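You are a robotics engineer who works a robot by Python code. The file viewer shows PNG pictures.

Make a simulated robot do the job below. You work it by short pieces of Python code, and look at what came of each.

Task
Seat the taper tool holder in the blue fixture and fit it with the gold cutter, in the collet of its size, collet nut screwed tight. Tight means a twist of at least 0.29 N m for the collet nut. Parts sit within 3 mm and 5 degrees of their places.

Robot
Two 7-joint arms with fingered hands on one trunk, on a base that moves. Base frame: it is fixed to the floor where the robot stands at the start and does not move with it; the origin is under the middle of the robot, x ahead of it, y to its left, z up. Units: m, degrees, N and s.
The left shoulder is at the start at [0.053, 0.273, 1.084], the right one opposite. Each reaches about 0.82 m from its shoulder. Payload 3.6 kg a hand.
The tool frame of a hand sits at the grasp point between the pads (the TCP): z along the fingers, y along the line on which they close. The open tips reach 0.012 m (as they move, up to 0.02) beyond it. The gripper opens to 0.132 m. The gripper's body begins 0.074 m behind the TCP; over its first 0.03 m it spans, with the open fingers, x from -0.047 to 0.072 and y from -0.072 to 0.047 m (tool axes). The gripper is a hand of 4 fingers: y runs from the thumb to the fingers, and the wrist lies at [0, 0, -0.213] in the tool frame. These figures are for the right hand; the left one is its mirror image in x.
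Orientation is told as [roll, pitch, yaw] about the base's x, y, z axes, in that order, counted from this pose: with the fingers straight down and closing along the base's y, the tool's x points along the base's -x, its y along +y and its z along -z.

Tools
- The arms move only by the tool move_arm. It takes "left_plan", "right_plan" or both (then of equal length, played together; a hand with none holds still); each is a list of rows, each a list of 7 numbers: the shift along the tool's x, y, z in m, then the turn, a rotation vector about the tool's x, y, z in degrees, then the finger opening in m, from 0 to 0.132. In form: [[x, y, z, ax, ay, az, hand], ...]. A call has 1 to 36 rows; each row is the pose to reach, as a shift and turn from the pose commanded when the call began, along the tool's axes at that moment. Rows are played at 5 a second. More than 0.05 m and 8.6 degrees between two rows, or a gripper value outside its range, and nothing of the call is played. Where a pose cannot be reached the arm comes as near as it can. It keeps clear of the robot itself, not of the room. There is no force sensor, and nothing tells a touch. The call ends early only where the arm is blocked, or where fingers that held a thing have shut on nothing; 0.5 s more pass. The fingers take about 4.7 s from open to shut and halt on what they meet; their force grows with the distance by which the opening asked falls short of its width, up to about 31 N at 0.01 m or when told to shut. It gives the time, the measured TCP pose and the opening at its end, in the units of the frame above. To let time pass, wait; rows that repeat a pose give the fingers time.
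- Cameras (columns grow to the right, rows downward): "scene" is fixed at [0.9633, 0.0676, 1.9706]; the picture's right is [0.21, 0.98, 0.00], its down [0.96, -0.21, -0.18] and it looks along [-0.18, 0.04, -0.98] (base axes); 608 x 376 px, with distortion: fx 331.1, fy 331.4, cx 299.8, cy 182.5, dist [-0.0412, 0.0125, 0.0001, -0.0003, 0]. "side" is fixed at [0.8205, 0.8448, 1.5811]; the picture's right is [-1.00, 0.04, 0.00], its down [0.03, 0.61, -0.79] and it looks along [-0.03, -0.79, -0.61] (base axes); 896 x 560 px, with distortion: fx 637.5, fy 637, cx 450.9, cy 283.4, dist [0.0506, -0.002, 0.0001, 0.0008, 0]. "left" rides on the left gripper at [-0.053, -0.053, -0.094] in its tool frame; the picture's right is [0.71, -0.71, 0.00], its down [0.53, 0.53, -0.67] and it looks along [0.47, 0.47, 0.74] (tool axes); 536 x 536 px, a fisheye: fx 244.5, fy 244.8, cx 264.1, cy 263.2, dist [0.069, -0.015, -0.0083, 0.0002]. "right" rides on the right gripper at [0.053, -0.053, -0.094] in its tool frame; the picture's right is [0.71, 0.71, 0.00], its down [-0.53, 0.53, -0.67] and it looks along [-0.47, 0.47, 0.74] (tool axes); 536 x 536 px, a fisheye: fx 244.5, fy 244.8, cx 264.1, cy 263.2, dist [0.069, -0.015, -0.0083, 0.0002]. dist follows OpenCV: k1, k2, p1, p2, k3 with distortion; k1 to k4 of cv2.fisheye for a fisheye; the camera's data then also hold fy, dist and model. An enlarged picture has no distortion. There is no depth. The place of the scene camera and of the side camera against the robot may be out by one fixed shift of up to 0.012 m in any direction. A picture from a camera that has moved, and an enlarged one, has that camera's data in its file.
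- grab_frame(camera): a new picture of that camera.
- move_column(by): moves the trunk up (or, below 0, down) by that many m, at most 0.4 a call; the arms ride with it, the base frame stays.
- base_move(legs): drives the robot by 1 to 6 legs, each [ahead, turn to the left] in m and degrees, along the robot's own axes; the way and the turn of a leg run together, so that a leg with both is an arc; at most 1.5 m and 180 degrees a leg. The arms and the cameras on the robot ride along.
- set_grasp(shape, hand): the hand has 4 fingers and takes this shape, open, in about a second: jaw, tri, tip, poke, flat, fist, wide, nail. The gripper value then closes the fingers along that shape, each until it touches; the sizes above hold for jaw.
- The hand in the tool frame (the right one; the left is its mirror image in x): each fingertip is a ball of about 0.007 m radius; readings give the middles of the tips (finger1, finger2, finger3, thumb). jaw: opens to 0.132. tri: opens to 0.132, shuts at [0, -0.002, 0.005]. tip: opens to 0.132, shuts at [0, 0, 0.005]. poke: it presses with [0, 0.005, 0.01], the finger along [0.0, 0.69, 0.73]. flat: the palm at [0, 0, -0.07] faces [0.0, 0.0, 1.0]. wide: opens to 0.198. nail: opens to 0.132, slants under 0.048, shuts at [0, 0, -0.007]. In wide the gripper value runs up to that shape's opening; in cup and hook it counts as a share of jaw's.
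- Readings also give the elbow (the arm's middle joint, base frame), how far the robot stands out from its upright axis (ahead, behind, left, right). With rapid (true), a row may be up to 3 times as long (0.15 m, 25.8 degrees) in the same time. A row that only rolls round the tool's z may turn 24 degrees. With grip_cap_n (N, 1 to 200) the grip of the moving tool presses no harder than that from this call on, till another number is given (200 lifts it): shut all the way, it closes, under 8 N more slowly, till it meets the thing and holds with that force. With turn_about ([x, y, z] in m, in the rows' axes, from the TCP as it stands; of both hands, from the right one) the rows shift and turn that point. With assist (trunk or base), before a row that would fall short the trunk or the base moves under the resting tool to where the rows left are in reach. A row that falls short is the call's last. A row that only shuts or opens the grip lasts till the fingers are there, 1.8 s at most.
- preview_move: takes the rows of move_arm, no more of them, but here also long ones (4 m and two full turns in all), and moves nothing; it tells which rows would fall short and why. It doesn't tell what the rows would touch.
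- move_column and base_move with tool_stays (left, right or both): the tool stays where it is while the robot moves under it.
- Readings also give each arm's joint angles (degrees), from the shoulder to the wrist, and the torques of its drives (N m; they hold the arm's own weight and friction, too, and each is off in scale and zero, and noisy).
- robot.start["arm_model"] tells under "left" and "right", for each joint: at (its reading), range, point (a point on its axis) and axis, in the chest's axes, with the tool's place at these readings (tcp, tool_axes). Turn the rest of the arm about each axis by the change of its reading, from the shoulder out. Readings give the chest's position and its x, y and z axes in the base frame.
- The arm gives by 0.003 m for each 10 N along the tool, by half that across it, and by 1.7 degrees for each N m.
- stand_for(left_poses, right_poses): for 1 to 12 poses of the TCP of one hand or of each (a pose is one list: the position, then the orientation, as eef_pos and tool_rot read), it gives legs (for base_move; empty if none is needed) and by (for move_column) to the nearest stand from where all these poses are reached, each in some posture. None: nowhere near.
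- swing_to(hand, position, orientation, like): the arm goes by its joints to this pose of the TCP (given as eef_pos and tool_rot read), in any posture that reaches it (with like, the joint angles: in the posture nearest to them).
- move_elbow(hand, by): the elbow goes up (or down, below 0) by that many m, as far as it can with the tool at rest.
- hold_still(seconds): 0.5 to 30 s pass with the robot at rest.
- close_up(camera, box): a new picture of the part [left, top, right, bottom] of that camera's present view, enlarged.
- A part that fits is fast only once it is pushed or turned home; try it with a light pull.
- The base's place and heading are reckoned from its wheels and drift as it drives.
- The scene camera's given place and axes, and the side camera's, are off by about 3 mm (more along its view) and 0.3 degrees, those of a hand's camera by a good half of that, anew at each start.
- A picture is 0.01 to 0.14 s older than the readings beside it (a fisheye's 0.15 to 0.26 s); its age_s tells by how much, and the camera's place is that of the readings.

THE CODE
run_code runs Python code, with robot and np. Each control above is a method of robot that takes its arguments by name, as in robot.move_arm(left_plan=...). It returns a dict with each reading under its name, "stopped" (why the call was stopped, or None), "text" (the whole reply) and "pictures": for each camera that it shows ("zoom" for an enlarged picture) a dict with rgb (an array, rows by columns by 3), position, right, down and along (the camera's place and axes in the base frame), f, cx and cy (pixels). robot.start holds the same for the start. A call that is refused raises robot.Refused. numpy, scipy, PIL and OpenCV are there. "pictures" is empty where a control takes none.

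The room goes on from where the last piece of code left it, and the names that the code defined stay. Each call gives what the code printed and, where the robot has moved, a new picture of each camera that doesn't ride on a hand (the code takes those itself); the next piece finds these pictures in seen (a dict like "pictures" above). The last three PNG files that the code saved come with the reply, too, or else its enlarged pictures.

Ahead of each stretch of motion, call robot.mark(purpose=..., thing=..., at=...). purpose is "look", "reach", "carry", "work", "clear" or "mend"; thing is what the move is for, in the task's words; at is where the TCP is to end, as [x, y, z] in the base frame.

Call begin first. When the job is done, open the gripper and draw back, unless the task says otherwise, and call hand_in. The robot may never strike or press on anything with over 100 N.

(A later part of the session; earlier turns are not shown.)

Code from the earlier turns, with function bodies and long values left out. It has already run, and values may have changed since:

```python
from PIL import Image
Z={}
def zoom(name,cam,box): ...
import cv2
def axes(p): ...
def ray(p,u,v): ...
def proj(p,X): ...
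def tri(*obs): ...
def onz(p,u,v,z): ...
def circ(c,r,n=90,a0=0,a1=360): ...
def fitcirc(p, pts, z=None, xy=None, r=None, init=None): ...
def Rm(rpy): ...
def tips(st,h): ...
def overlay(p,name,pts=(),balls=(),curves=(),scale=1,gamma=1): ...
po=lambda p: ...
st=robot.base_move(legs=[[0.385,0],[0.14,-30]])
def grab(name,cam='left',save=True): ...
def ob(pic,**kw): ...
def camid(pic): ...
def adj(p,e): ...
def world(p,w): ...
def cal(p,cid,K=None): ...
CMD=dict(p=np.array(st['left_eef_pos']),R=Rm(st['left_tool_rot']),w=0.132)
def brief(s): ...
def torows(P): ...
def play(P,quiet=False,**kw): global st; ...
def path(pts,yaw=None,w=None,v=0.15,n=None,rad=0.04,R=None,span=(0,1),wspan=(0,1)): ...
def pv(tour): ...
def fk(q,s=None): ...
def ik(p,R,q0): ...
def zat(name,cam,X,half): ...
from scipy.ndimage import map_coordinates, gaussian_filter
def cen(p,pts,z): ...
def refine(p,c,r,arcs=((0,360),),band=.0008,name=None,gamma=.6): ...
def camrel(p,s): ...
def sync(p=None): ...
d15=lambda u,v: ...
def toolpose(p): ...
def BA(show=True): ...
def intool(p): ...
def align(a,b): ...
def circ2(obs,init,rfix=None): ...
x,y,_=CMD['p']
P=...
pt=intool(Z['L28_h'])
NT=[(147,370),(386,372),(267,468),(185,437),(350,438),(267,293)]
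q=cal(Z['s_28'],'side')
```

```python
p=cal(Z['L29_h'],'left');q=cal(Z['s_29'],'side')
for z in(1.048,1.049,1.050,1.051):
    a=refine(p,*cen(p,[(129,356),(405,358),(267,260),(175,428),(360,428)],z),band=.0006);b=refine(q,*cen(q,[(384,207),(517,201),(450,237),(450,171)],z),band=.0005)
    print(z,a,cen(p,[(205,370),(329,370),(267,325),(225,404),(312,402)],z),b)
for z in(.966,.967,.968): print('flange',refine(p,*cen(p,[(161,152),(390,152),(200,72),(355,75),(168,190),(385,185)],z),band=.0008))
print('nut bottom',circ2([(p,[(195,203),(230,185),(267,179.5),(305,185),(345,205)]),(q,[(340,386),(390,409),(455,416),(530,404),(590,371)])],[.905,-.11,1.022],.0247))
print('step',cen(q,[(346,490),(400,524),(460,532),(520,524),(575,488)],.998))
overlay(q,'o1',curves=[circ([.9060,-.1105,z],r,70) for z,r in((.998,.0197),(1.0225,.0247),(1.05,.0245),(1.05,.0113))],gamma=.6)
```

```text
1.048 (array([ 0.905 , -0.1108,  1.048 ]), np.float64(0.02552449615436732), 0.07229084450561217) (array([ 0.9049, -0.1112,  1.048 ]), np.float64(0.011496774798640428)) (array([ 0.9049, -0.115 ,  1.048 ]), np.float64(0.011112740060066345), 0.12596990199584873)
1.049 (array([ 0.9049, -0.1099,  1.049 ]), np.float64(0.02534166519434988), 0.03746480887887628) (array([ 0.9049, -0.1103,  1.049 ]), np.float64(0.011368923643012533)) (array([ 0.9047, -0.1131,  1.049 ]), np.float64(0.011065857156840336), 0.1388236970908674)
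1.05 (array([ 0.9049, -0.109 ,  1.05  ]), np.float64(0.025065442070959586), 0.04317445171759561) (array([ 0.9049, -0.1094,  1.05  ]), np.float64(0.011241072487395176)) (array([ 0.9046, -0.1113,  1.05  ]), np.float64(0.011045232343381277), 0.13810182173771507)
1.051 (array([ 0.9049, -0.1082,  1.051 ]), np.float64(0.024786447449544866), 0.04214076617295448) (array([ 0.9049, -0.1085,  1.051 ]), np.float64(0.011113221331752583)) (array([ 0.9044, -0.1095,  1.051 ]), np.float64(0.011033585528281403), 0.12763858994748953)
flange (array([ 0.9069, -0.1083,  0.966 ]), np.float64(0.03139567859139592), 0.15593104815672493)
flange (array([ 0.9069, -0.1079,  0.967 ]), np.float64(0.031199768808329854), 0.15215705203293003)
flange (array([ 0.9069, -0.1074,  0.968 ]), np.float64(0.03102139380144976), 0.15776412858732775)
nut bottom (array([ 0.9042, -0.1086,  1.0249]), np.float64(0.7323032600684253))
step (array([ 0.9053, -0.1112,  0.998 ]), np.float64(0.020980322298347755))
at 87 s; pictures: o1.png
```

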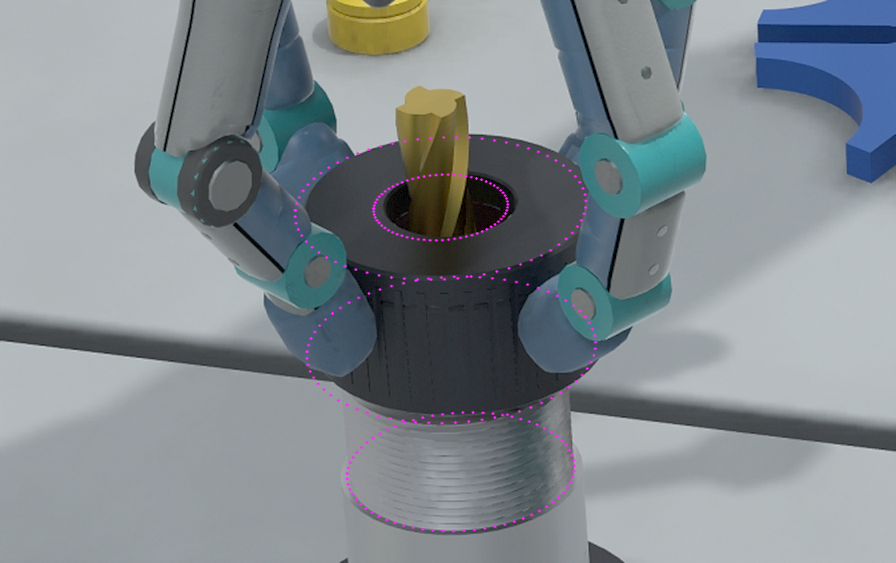

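```python
Rn=CMD['R']
play([(np.array([0.9068,-0.1085,z]),Rn,0.) for z in(1.0412,1.040,1.038,1.036,1.034)])
def nutz(name,z0=None):
    q=cal(zat(name,'side',[.9057,-.11,1.035],45),'side');return q
q=nutz('s_30')
zoom('L30_h','left',[174,140,354,320])
print(toolpose(Z['L30_h'])[0],fk(st['left_joint angles'])[0])
```

```text
t 88.1 stopped None pos [0.9074, -0.1087, 1.0323] rot [0.0, 0.0, 134.7] w 0.0443 | cmd [ 0.9068 -0.1085  1.034 ] err mm [ 0.6 -0.2 -1.7]
  tips [[-0.0266, -0.0001, 0.0047], [0.0, 0.0295, 0.0036], [0.0283, -0.0009, 0.004], [-0.0005, -0.0264, 0.004]]
  q [84.9, 39.2, -94.8, 111.0, -96.7, 68.2, 164.3] tau [13.67, 3.11, 5.99, 0.11, -0.01, -0.03, 0.02] elbow [1.0124, 0.1384, 1.357] chest [0.5345, -0.0163, 1.3398] [0.5345, -0.0149, -30.2]
s_30 (563, 896, 3) 6359.3 1174.1 1162.3
L30_h (536, 536, 3) 650.2 268.1 371.5
[ 0.9081 -0.1079  1.0331] [ 0.9068 -0.1099  1.0344]
at 88 s; pictures: scene, side, s_30.png, L30_h.png
```

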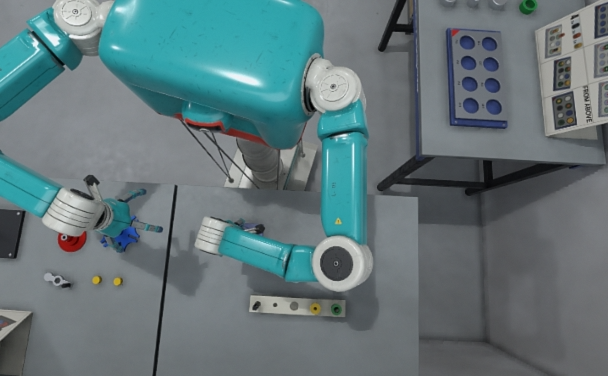

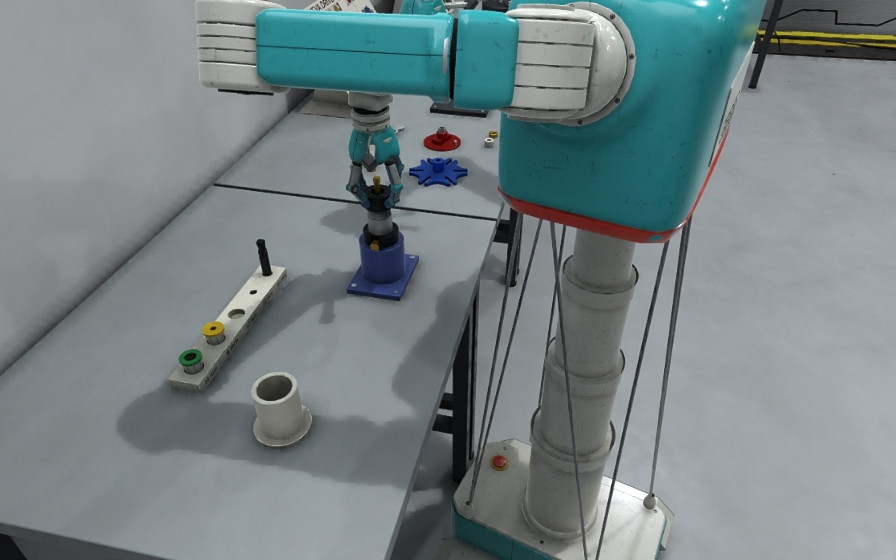

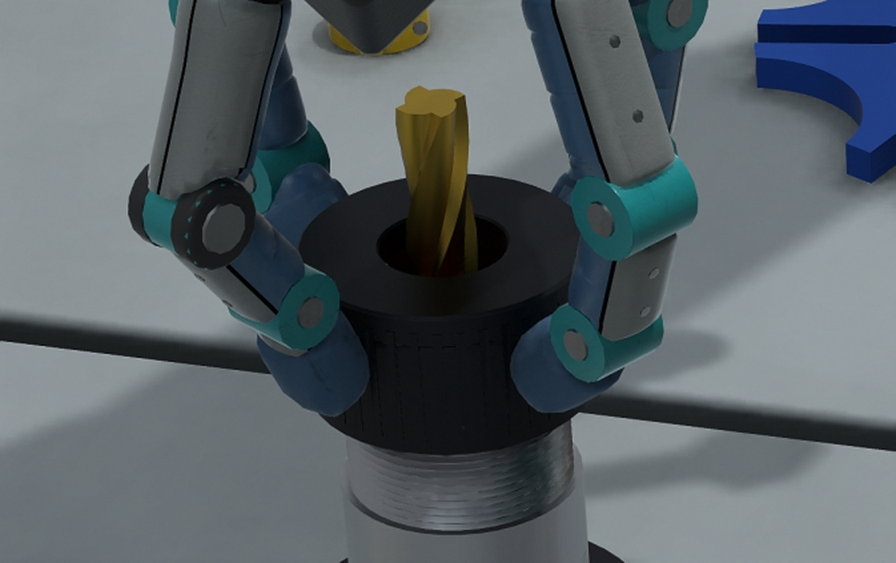

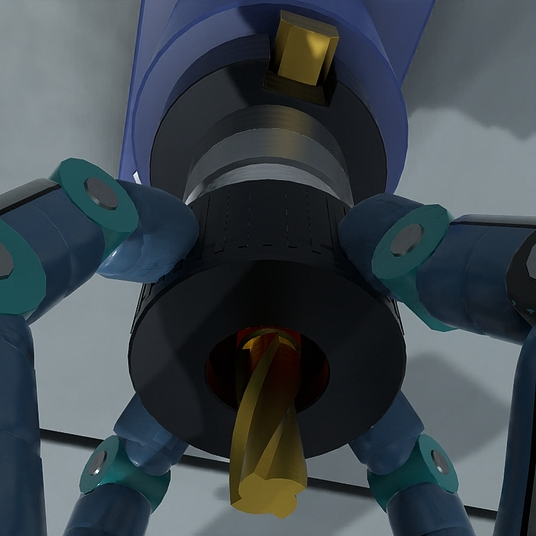

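```python
play([(np.array([0.9065,-0.1085,z]),Rn,0.) for z in(1.032,1.030,1.028,1.0265)])
q=nutz('s_31')
zoom('L31_h','left',[174,140,354,320])
print(toolpose(Z['L31_h'])[0],fk(st['left_joint angles'])[0])
```

```text
t 89.4 stopped None pos [0.9062, -0.1087, 1.027] rot [-0.1, -0.1, 134.8] w 0.0443 | cmd [ 0.9065 -0.1085  1.0265] err mm [-0.3 -0.2  0.5]
  tips [[-0.0266, -0.0001, 0.0047], [0.0, 0.0295, 0.0036], [0.0283, -0.0009, 0.004], [-0.0005, -0.0264, 0.004]]
  q [84.3, 38.8, -95.2, 110.6, -97.5, 67.9, 164.4] tau [12.82, 2.77, 5.53, 0.35, 0.01, -0.38, 0.0] elbow [1.0134, 0.1393, 1.352] chest [0.5342, -0.0159, 1.3398] [0.5345, -0.0149, -30.2]
s_31 (563, 896, 3) 6359.3 1174.1 1162.3
L31_h (536, 536, 3) 650.2 268.1 371.5
[ 0.9075 -0.109   1.0282] [ 0.9066 -0.1093  1.0283]
at 89 s; pictures: scene, side, s_31.png, L31_h.png
```

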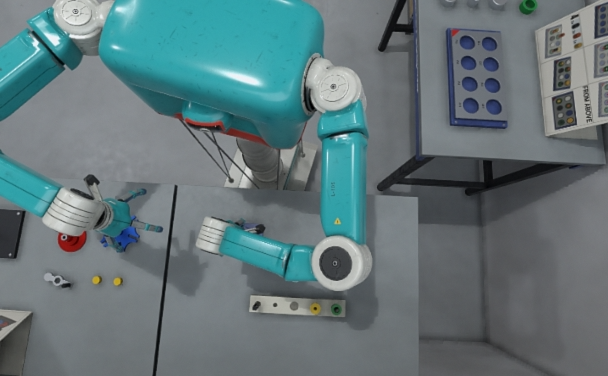

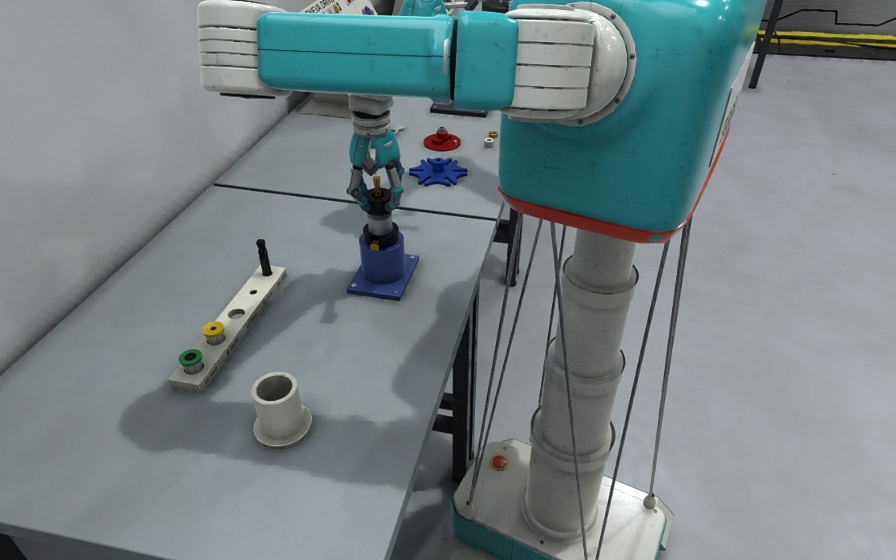

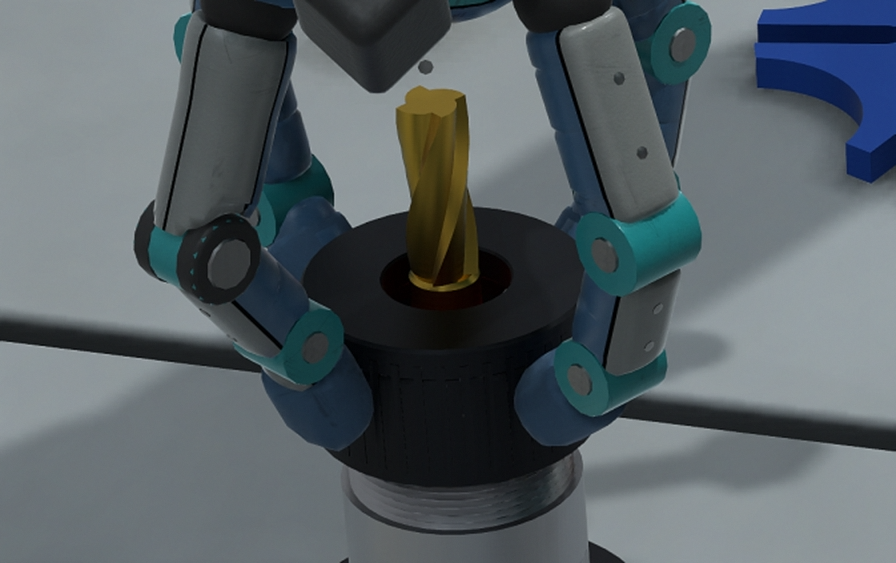

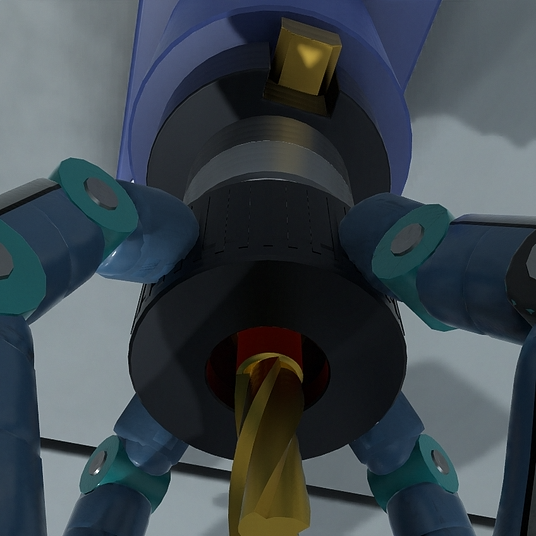

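```python
robot.mark(purpose='work',thing='collet nut',at=[0.906,-0.11,1.022])
OFF=np.array([.0005,.0013,0]);YAW=135.
AX=(CMD['p']+CMD['R']@OFF)[:2];print(AX)
def turn(deg,z1,w=0.,step=16,off=None):
    global YAW
    off=OFF if off is None else off
    n=int(np.ceil(abs(deg)/step));z0=CMD['p'][2];P=[]
    for i in range(1,n+1):
        R=Rm([0,0,YAW-deg*i/n]);P.append((np.array([*AX,z0+(z1-z0)*i/n])-R@off,R,w))
    rows=torows(P)
    for i,r in enumerate(rows): r[3:6]=[0.,0.,deg*(i+1)/n]
    return P,rows
def doturn(deg,z1,w=0.,step=16,off=None,**kw):
    global st,YAW
    P,rows=turn(deg,z1,w,step,off)
    st=robot.move_arm(left_plan=rows,**kw)
    if st['stopped']:
        CMD.update(p=np.array(st['left_eef_pos']),R=Rm(st['left_tool_rot']),w=w);YAW=st['left_tool_rot'][2]
    else:
        CMD.update(p=P[-1][0],R=P[-1][1],w=w);YAW-=deg
    brief(st)
def nuth(name):
    q=cal(zat(name,'side',[.9057,-.11,1.035],45),'side');return nutfit(name)
def nutfit(name):
    q=cal(Z[name],'side');g=gaussian_filter(q['rgb'].mean(2),1.0);best=[]
    for z in np.arange(.996,1.02,.00005):
        a=proj(q,circ([.9058,-.1105,z+.0003],.0247,30,70,110));b=proj(q,circ([.9058,-.1105,z-.0003],.0247,30,70,110))
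        best.append((np.mean(np.log(map_coordinates(g,b[:,::-1].T,order=1)+10)-np.log(map_coordinates(g,a[:,::-1].T,order=1)+10)),z))
    s,z=max(best);print(name,'nut bottom z',round(z,5),round(s,2));return z
nutfit('s_30');nutfit('s_31')
doturn(90,1.0248,step=15)
nuth('s_32');zoom('L32_h','left',[174,140,354,320])
```

```text
[ 0.9059 -0.1098]
s_30 nut bottom z 1.0163 0.64
s_31 nut bottom z 1.00045 0.68
t 91.1 stopped None pos [0.9074, -0.1104, 1.0268] rot [0.0, 0.0, 45.0] w 0.0443 | cmd [ 0.9072 -0.1103  1.0248] err mm [ 0.1929 -0.0615  2.    ]
  tips [[-0.0266, -0.0001, 0.0047], [0.0, 0.0295, 0.0036], [0.0283, -0.0009, 0.004], [-0.0005, -0.0264, 0.004]]
  q [86.9, 37.9, -98.6, 109.8, -96.1, 64.7, 74.7] tau [12.52, 2.97, 5.51, -0.08, -0.01, -0.36, -0.12] elbow [1.01, 0.1296, 1.3649] chest [0.5351, -0.0152, 1.3429] [0.5345, -0.0149, -30.2]
s_32 (563, 896, 3) 6359.3 1174.1 1162.3
s_32 nut bottom z 1.00045 0.69
L32_h (536, 536, 3) 650.2 268.1 371.5
at 91 s; pictures: scene, side, s_32.png, L32_h.png
```

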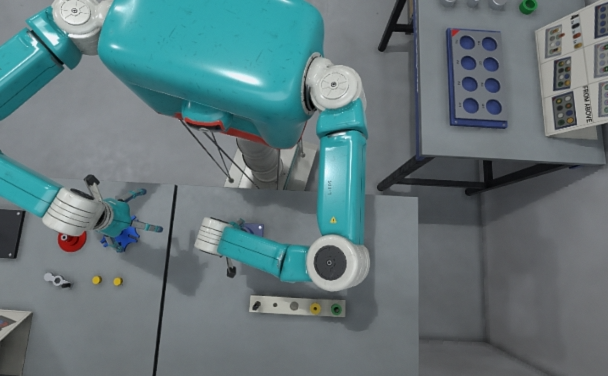

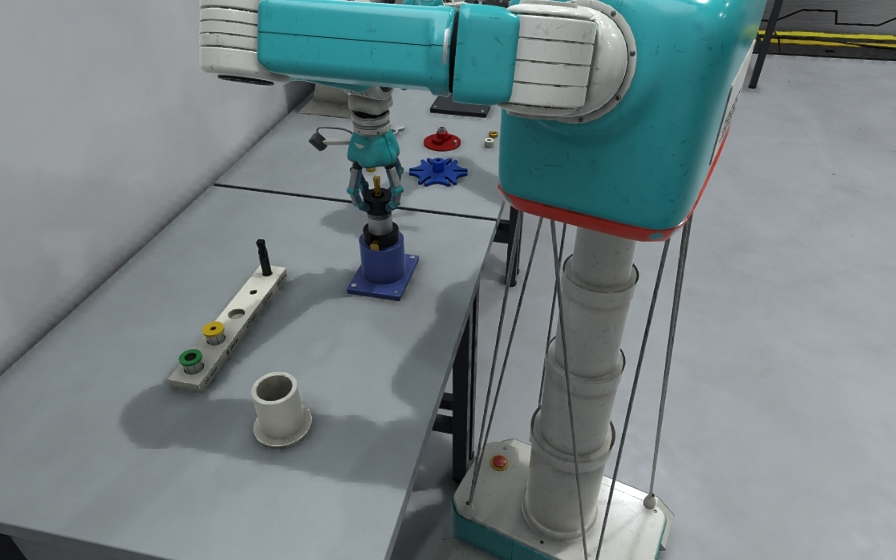

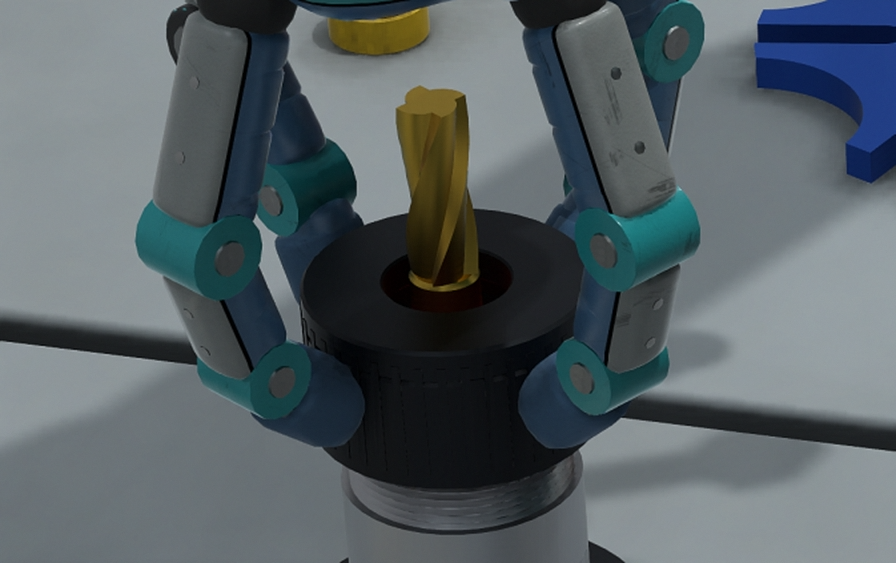

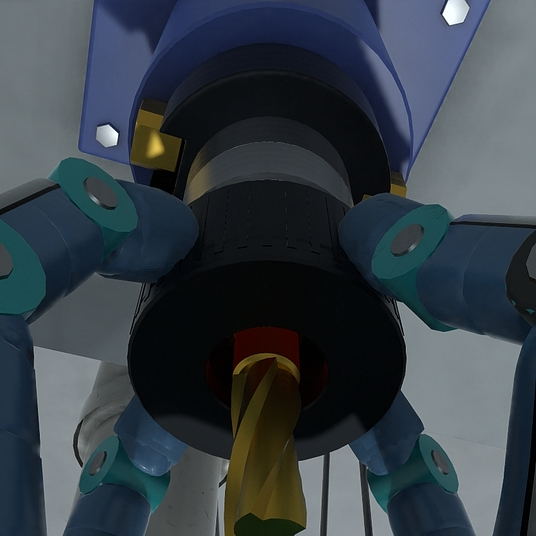

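```python
def nutfit(name):
    q=cal(Z[name],'side');g=gaussian_filter(q['rgb'].mean(2),1.0);zs=np.arange(1.020,.996,-.00005)
    v=np.array([np.median(map_coordinates(g,proj(q,circ([.9058,-.1105,z],.0247,20,72,100))[:,::-1].T,order=1)) for z in zs])
    lo=np.min(v[:len(v)*2//3]);i0=np.argmin(v[:len(v)*2//3]);i=i0+np.argmax(v[i0:]>lo+9)
    print(name,'nut bottom z',round(zs[i],5));return zs[i]
for n in('s_30','s_31','s_32'):nutfit(n)
doturn(235,1.0243,step=17)
nuth('s_33');zoom('L33_h','left',[174,140,354,320])
```

```text
s_30 nut bottom z 1.0164
s_31 nut bottom z 1.0099
s_32 nut bottom z 1.0095
t 94.4 stopped None pos [0.9062, -0.1088, 1.0251] rot [0.1, 0.0, 169.8] w 0.0446 | cmd [ 0.9057 -0.1084  1.0243] err mm [ 0.5323 -0.3943  0.8   ]
  tips [[-0.0266, -0.0001, 0.0047], [0.0, 0.0295, 0.0036], [0.0283, -0.0009, 0.004], [-0.0005, -0.0264, 0.004]]
  q [93.1, 37.0, -105.8, 110.7, -92.9, 58.0, -159.1] tau [11.61, 1.24, 4.39, 0.46, 0.55, -0.22, -0.19] elbow [1.0065, 0.115, 1.3911] chest [0.534, -0.0142, 1.3406] [0.5345, -0.0149, -30.2]
s_33 (563, 896, 3) 6359.3 1174.1 1162.3
s_33 nut bottom z 1.0085
L33_h (536, 536, 3) 650.2 268.1 371.5
at 94 s; pictures: scene, side, s_33.png, L33_h.png
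```

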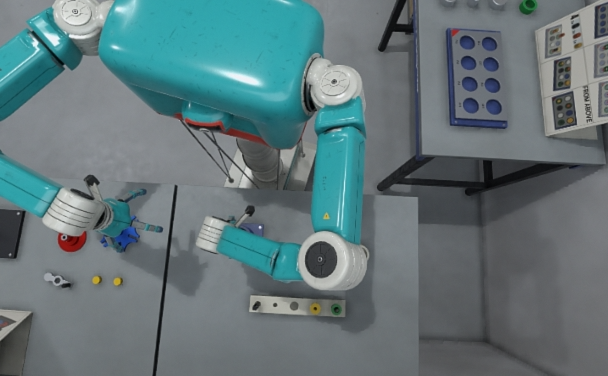

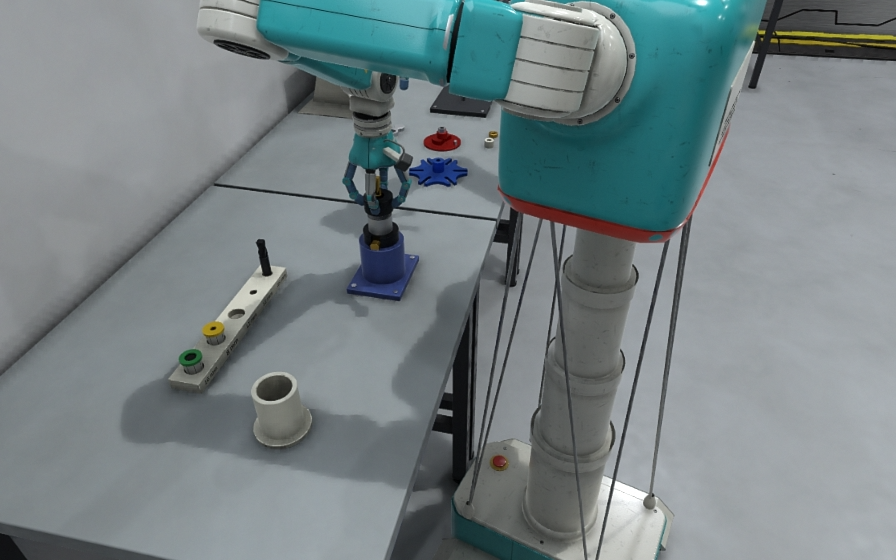

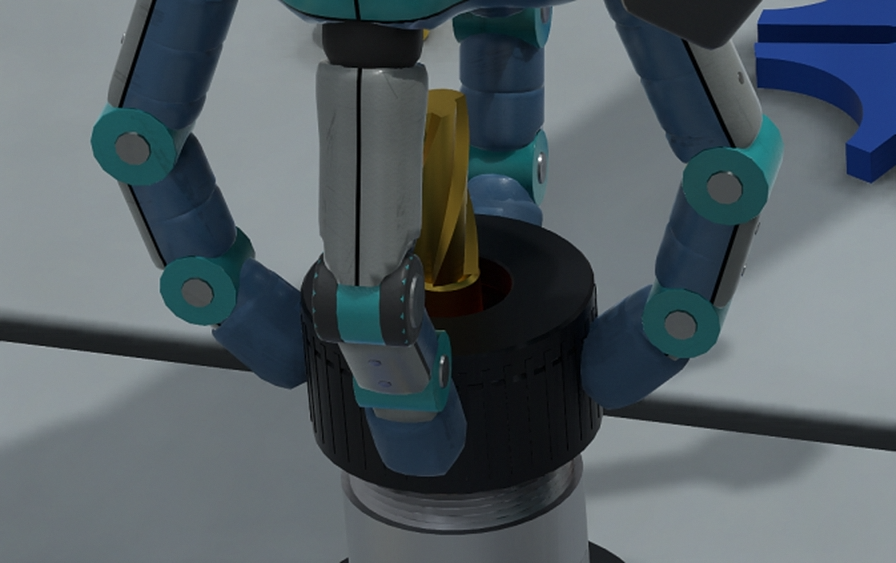

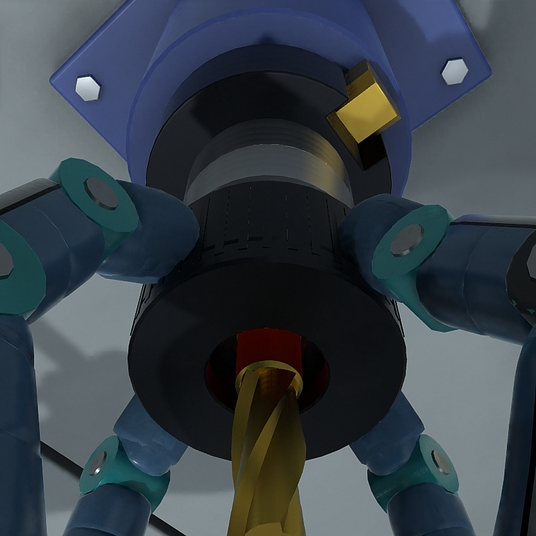

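```python
Z0=np.zeros(3)
def regrip(back,z):
    play([(CMD['p'],CMD['R'],0.061)],quiet=True);print('open',st['left_width'])
    assert st['left_width']>0.055
    doturn(-back,z,w=0.061,step=23.5,off=Z0)
    play([(CMD['p'],CMD['R'],0.0)]*2)
regrip(325,1.0255)
nuth('s_34');zoom('L34_h','left',[174,140,354,320])
```

```text
open 0.0621
t 98.8 stopped None pos [0.9064, -0.1096, 1.0257] rot [0.0, -0.1, 135.0] w 0.0604 | cmd [ 0.9059 -0.1098  1.0255] err mm [0.4657 0.1728 0.2   ]
  tips [[-0.0369, 0.0002, 0.0047], [0.0005, 0.037, 0.0059], [0.0366, 0.0006, 0.005], [-0.0008, -0.0372, 0.0056]]
  q [84.2, 38.3, -95.4, 110.4, -97.6, 67.8, 165.0] tau [12.83, 2.96, 5.64, 0.23, 0.11, 0.1, -0.05] elbow [1.0117, 0.1373, 1.3521] chest [0.5337, -0.0142, 1.3404] [0.5345, -0.0149, -30.2]
t 100.6 stopped None pos [0.9068, -0.1097, 1.0247] rot [0.0, -0.1, 134.9] w 0.0464 | cmd [ 0.9059 -0.1098  1.0255] err mm [ 0.8657  0.0728 -0.8   ]
  tips [[-0.0269, -0.0003, 0.0042], [-0.0001, 0.0279, 0.0046], [0.0286, -0.0001, 0.0043], [0.0004, -0.0281, 0.0045]]
  q [84.2, 38.3, -95.5, 110.3, -97.7, 67.8, 164.8] tau [14.44, 3.77, 6.82, 0.52, -0.07, -0.25, -0.1] elbow [1.0116, 0.134, 1.3528] chest [0.534, -0.0141, 1.3404] [0.5345, -0.0149, -30.2]
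s_34 (563, 896, 3) 6359.3 1174.1 1162.3
s_34 nut bottom z 1.00855
L34_h (536, 536, 3) 650.2 268.1 371.5
at 101 s; pictures: scene, side, s_34.png, L34_h.png
```

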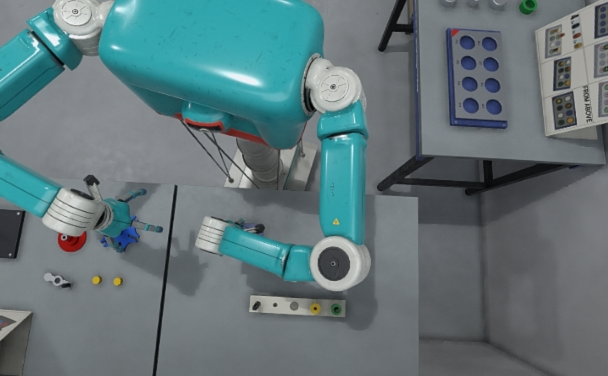

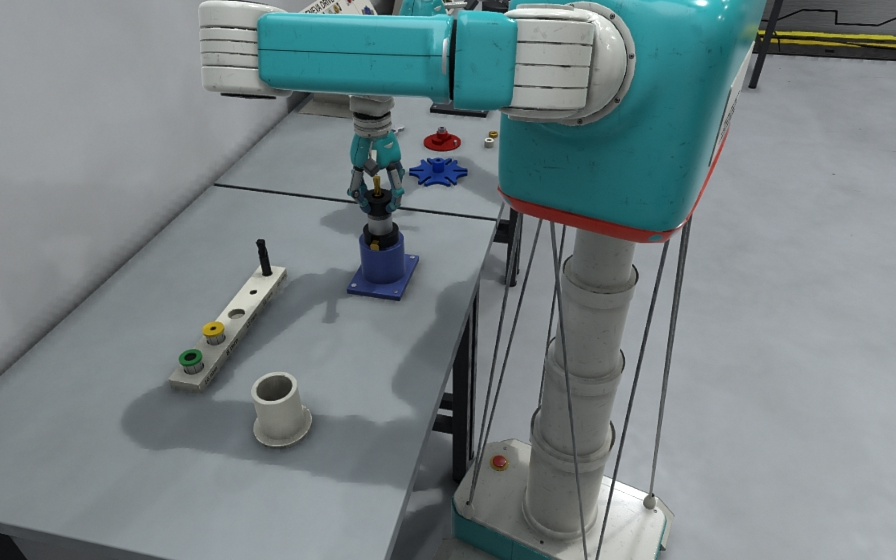

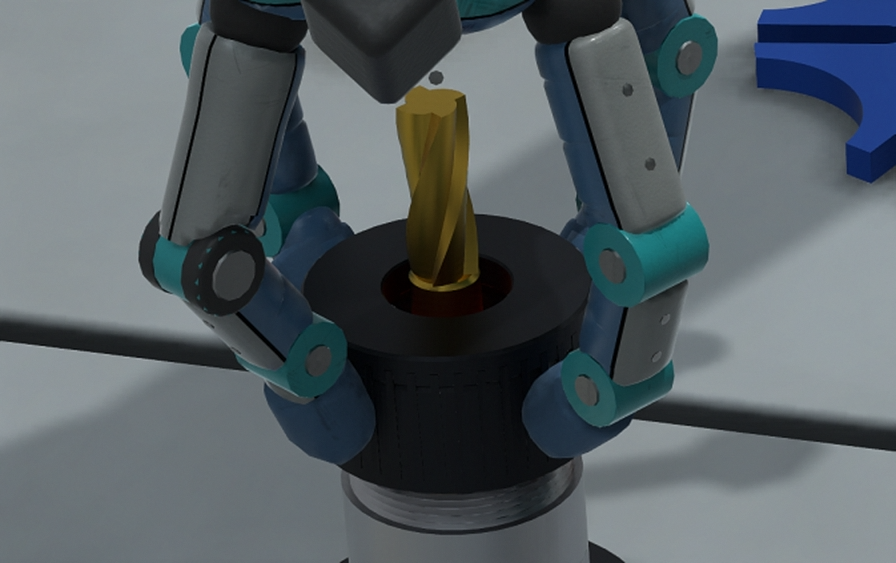

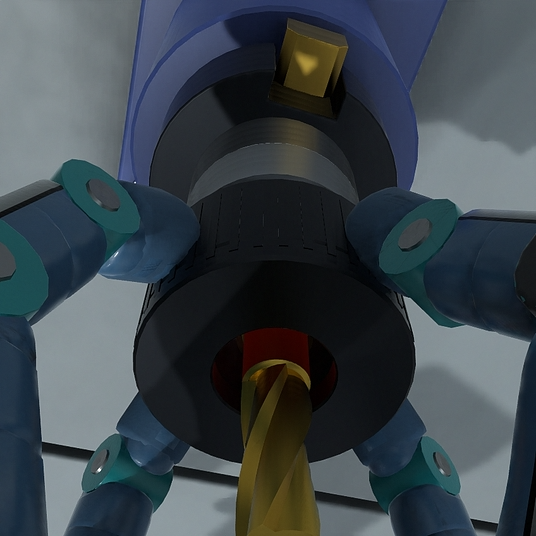

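```python
def boost(p,name,box,scale=3,hi=60):
    im=p['rgb'][box[1]:box[3],box[0]:box[2]].astype(float);im=gaussian_filter(im,(1,1,0))
    im=(255*np.clip(im/hi,0,1)**.7).astype(np.uint8);Image.fromarray(cv2.resize(im,None,fx=scale,fy=scale,interpolation=cv2.INTER_CUBIC)).save(name+'.png')
boost(Z['s_nut'],'o1',(340,140,540,310),4,40)
boost(Z['L26_h'],'o2',(200,220,350,350),5,30)
boost(Z['L28_h'],'o3',(190,330,340,450),5,40)
```

```text
at 101 s; pictures: o1.png, o2.png, o3.png
```

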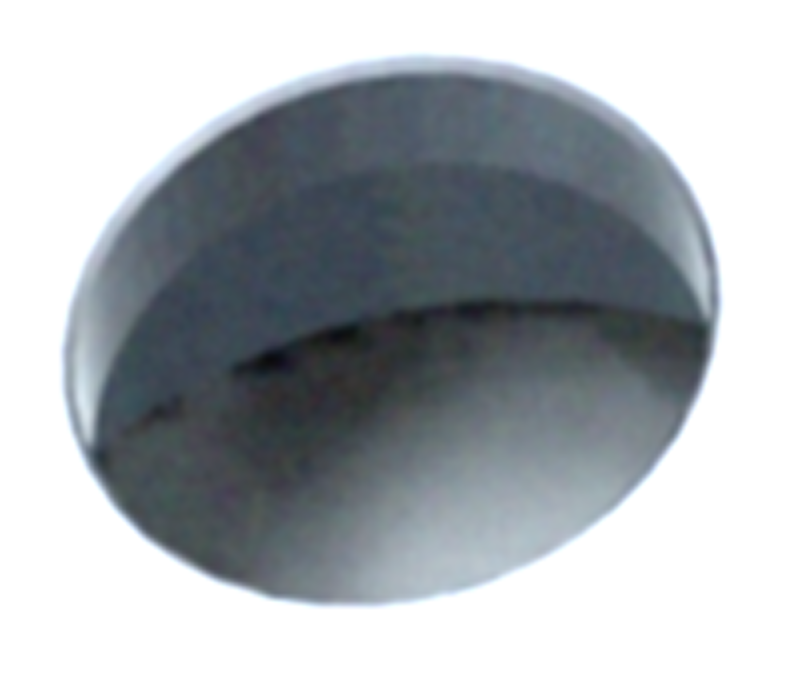

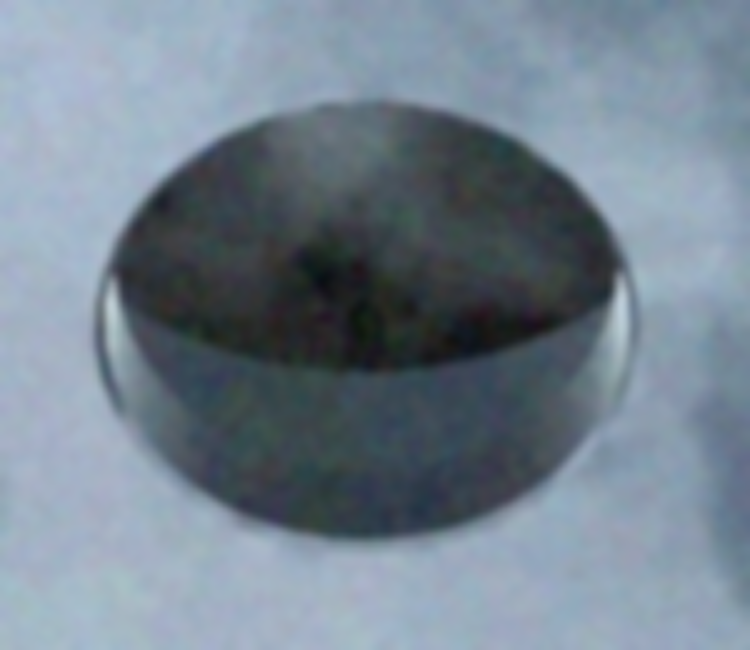

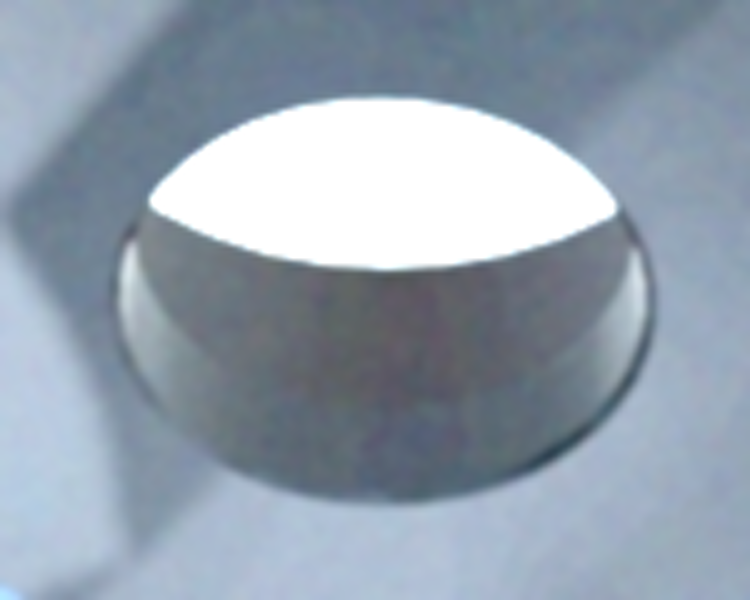

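```python
doturn(325,1.0237,step=20,off=Z0)
nuth('s_35');zoom('L35_h','left',[174,140,354,320])
```

```text
t 104.6 stopped None pos [0.9059, -0.111, 1.0225] rot [0.0, 0.0, 169.8] w 0.0464 | cmd [ 0.9059 -0.1098  1.0237] err mm [-0.0343 -1.2272 -1.2   ]
  tips [[-0.0269, -0.0003, 0.0042], [-0.0001, 0.0279, 0.0046], [0.0286, -0.0001, 0.0043], [0.0008, -0.0278, 0.0039]]
  q [92.5, 36.3, -105.7, 109.8, -93.1, 58.1, -159.3] tau [14.6, 4.23, 6.64, -0.69, 0.01, -0.08, -0.11] elbow [1.0059, 0.1154, 1.3918] chest [0.5353, -0.0156, 1.3421] [0.5344, -0.0149, -30.2]
s_35 (563, 896, 3) 6359.3 1174.1 1162.3
s_35 nut bottom z 1.00745
L35_h (536, 536, 3) 650.2 268.1 371.5
at 105 s; pictures: scene, side, s_35.png, L35_h.png
```

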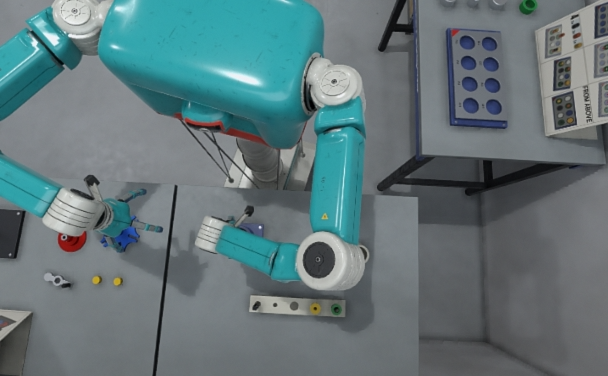

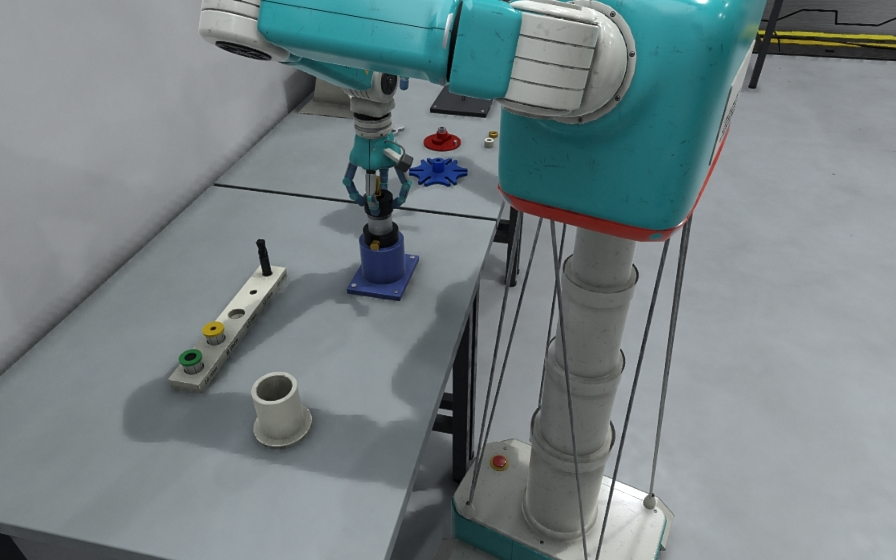

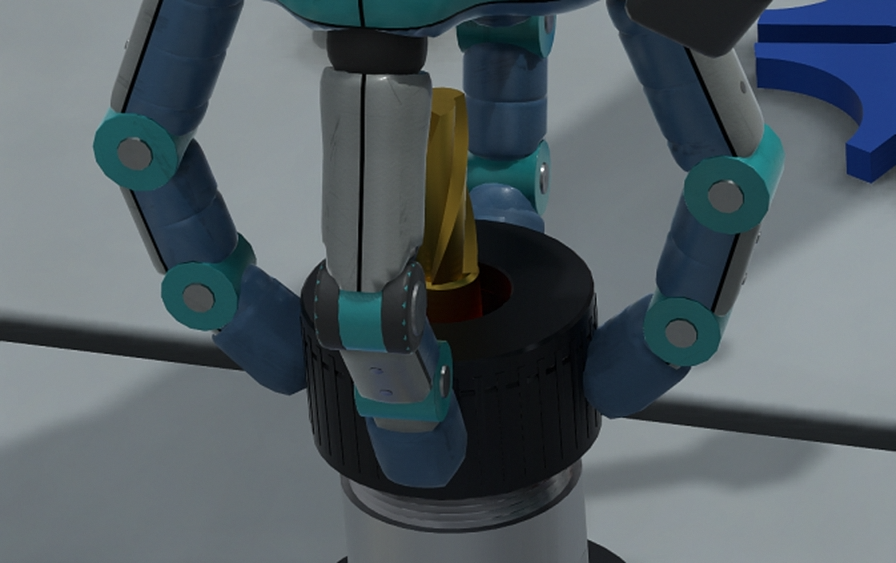

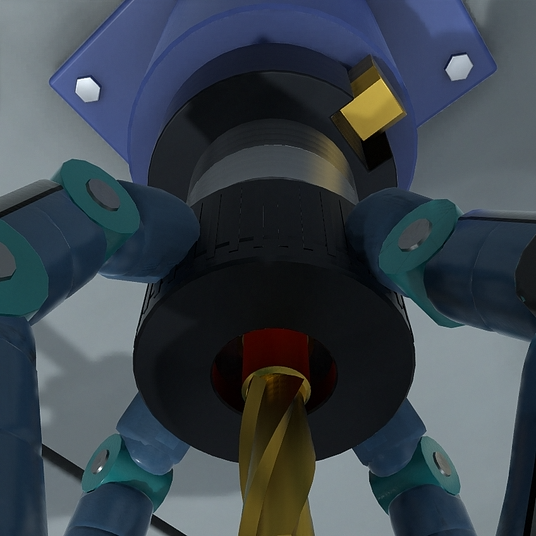

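```python
AX=np.array([0.9062,-0.1097])
regrip(325,1.0243)
zoom('L36_h','left',[174,140,354,320])
doturn(325,1.0225,step=20,off=Z0)
nuth('s_37');zoom('L37_h','left',[174,140,354,320])
```

```text
open 0.0619
t 109.6 stopped None pos [0.9067, -0.1094, 1.0238] rot [0.1, -0.2, 135.1] w 0.0619 | cmd [ 0.9062 -0.1097  1.0243] err mm [ 0.5  0.3 -0.5]
  tips [[-0.0366, -0.0003, 0.0053], [-0.0002, 0.0371, 0.0052], [0.037, 0.0002, 0.0056], [0.0, -0.0372, 0.0051]]
  q [83.5, 38.3, -95.0, 110.1, -98.1, 68.1, 164.7] tau [12.86, 2.49, 5.54, -0.09, 0.15, 0.06, -0.01] elbow [1.0119, 0.1347, 1.3474] chest [0.534, -0.0134, 1.342] [0.5345, -0.0149, -30.2]
t 111.5 stopped None pos [0.9061, -0.109, 1.0239] rot [0.0, -0.2, 134.9] w 0.0476 | cmd [ 0.9062 -0.1097  1.0243] err mm [-0.1  0.7 -0.4]
  tips [[-0.0269, -0.0004, 0.0031], [0.0008, 0.0281, 0.0043], [0.029, 0.0001, 0.0039], [0.0003, -0.0286, 0.0037]]
  q [83.4, 38.2, -95.0, 110.0, -98.0, 68.1, 164.5] tau [15.77, 5.26, 7.08, -0.49, -0.23, 0.23, -0.11] elbow [1.0108, 0.1349, 1.3492] chest [0.5339, -0.0134, 1.3419] [0.5345, -0.0149, -30.2]
L36_h (536, 536, 3) 650.2 268.1 371.5
t 115.4 stopped None pos [0.9058, -0.1102, 1.0218] rot [-0.1, -0.1, 170.0] w 0.0476 | cmd [ 0.9062 -0.1097  1.0225] err mm [-0.4 -0.5 -0.7]
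  tips [[-0.0269, -0.0004, 0.0031], [0.0008, 0.0281, 0.0043], [0.029, 0.0001, 0.0039], [0.0003, -0.0286, 0.0037]]
  q [93.1, 36.3, -106.3, 109.9, -92.7, 57.5, -159.1] tau [14.59, 3.45, 5.78, -0.43, -0.07, -0.07, -0.04] elbow [1.0058, 0.1126, 1.3923] chest [0.5341, -0.0132, 1.3416] [0.5344, -0.0149, -30.2]
s_37 (563, 896, 3) 6359.3 1174.1 1162.3
s_37 nut bottom z 1.00575
L37_h (536, 536, 3) 650.2 268.1 371.5
at 115 s; pictures: scene, side, L36_h.png, s_37.png, L37_h.png
```

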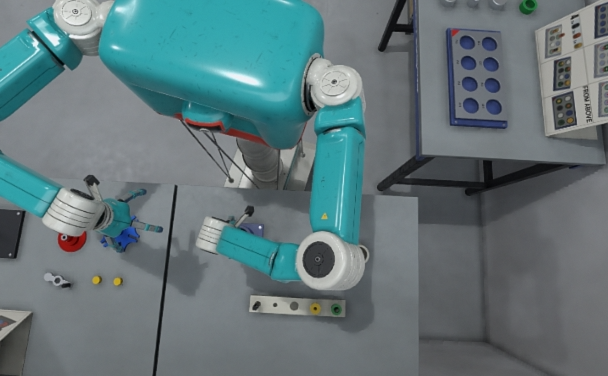

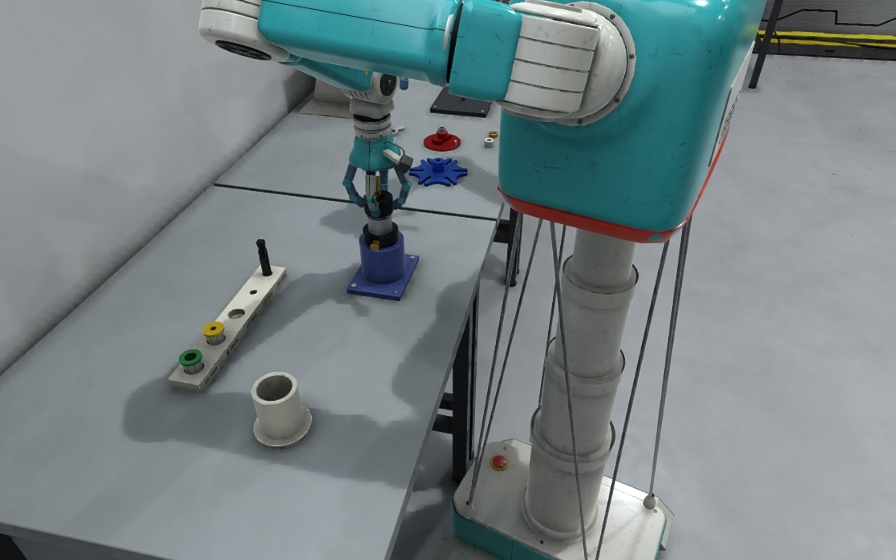

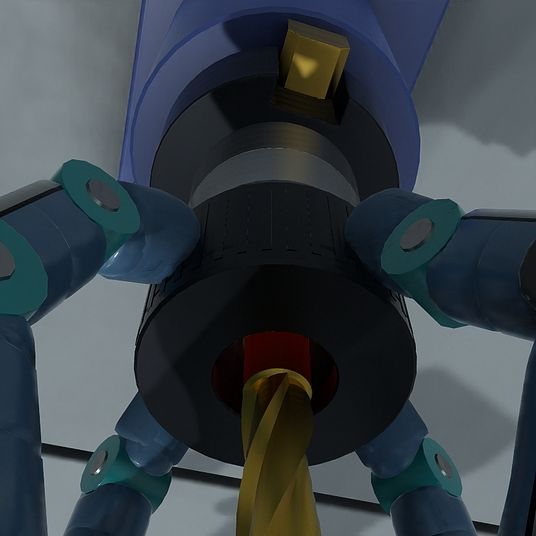

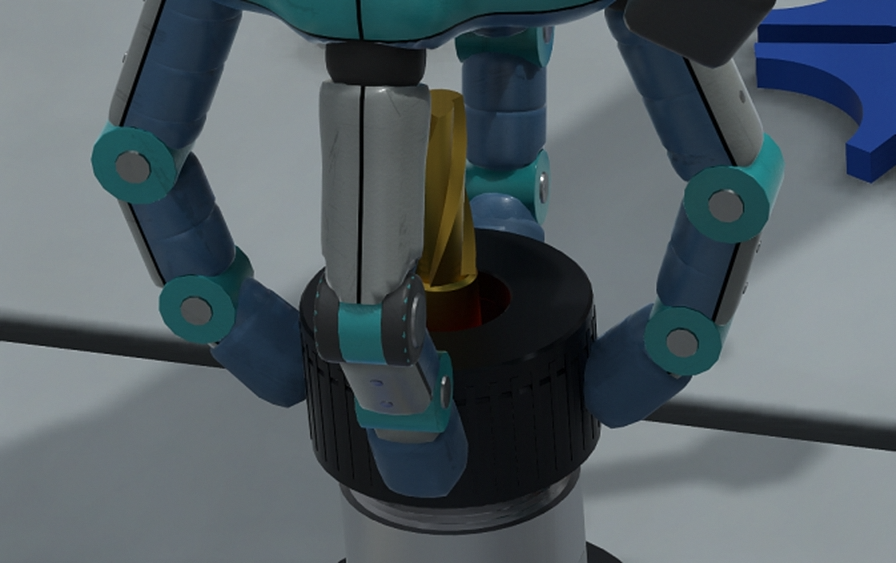

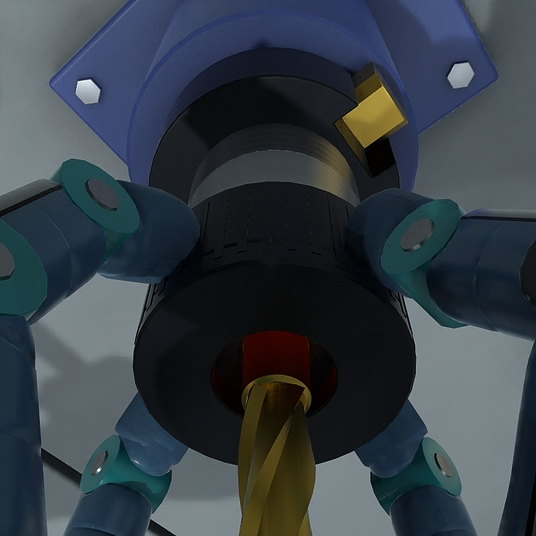

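```python
regrip(325,1.0228)
zoom('L38_h','left',[174,140,354,320])
done=0
for d in(110,110,105):
    doturn(d,CMD['p'][2]-.0006,step=16,off=Z0);done+=d
    if st['stopped'] or st['left_joint torques'][6]<-0.25: break
print('turned',done)
nuth('s_39');zoom('L39_h','left',[174,140,354,320])
```

```text
open 0.0606
t 120.6 stopped None pos [0.9065, -0.1081, 1.0216] rot [-0.2, 0.0, 135.1] w 0.0606 | cmd [ 0.9062 -0.1097  1.0228] err mm [ 0.3  1.6 -1.2]
  tips [[-0.0367, 0.0004, 0.0044], [0.0002, 0.0368, 0.0052], [0.0372, 0.0003, 0.005], [-0.0006, -0.0368, 0.0047]]
  q [83.0, 38.2, -94.8, 110.0, -98.6, 68.3, 164.8] tau [13.35, 4.06, 5.9, 0.83, 0.09, 0.15, -0.04] elbow [1.0122, 0.1358, 1.347] chest [0.5349, -0.0152, 1.3414] [0.5345, -0.0149, -30.2]
t 122.2 stopped None pos [0.907, -0.1084, 1.0202] rot [-0.2, -0.2, 134.8] w 0.0444 | cmd [ 0.9062 -0.1097  1.0228] err mm [ 0.8  1.3 -2.6]
  tips [[-0.0264, 0.0001, 0.0039], [0.0003, 0.0281, 0.0051], [0.03, 0.0, 0.0049], [0.0001, -0.0277, 0.0051]]
  q [83.0, 38.3, -94.9, 110.2, -98.8, 68.3, 164.8] tau [14.0, 3.98, 6.63, 0.17, -0.13, -0.23, -0.03] elbow [1.0122, 0.1358, 1.347] chest [0.535, -0.0151, 1.3414] [0.5345, -0.0149, -30.2]
L38_h (536, 536, 3) 650.2 268.1 371.5
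t 124.0 stopped None pos [0.9085, -0.1108, 1.0204] rot [-0.2, -0.2, 24.8] w 0.0441 | cmd [ 0.9062 -0.1097  1.0222] err mm [ 2.3 -1.1 -1.8]
  tips [[-0.0258, -0.0003, 0.0048], [0.0003, 0.0281, 0.0051], [0.0284, 0.0001, 0.0051], [0.0001, -0.0277, 0.0051]]
  q [86.8, 37.8, -99.3, 110.1, -97.0, 64.2, 55.3] tau [13.8, 2.5, 6.11, 1.44, 0.61, -0.45, -0.13] elbow [1.0089, 0.1277, 1.3658] chest [0.5354, -0.0152, 1.3417] [0.5345, -0.0149, -30.2]
t 125.8 stopped None pos [0.9065, -0.1117, 1.0202] rot [0.0, -0.1, -85.1] w 0.044 | cmd [ 0.9062 -0.1097  1.0216] err mm [ 0.3 -2.  -1.4]
  tips [[-0.0258, -0.0003, 0.0048], [0.0003, 0.0281, 0.0051], [0.0284, 0.0001, 0.0051], [0.0004, -0.0278, 0.0041]]
  q [91.3, 37.0, -103.6, 110.1, -93.9, 60.1, -54.3] tau [13.7, 3.08, 5.26, 1.02, 0.64, 0.27, -0.14] elbow [1.0061, 0.117, 1.3818] chest [0.5351, -0.0158, 1.3369] [0.5345, -0.0149, -30.2]
t 128.4 stopped None pos [0.9061, -0.1099, 1.0179] rot [0.0, 0.0, 170.0] w 0.0442 | cmd [ 0.9062 -0.1097  1.021 ] err mm [-0.1 -0.2 -3.1]
  tips [[-0.0258, -0.0003, 0.0048], [0.0003, 0.0281, 0.0051], [0.0284, 0.0001, 0.0051], [0.0004, -0.0278, 0.0041]]
  q [93.0, 36.9, -105.4, 110.5, -92.8, 58.3, -159.0] tau [14.53, 3.53, 6.19, -0.02, -0.02, -0.25, -0.07] elbow [1.005, 0.1193, 1.3857] chest [0.5341, -0.0146, 1.3344] [0.5345, -0.0149, -30.2]
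turned 325
s_39 (563, 896, 3) 6359.3 1174.1 1162.3
s_39 nut bottom z 1.0044
L39_h (536, 536, 3) 650.2 268.1 371.5
at 128 s; pictures: scene, side, L38_h.png, s_39.png, L39_h.png
```

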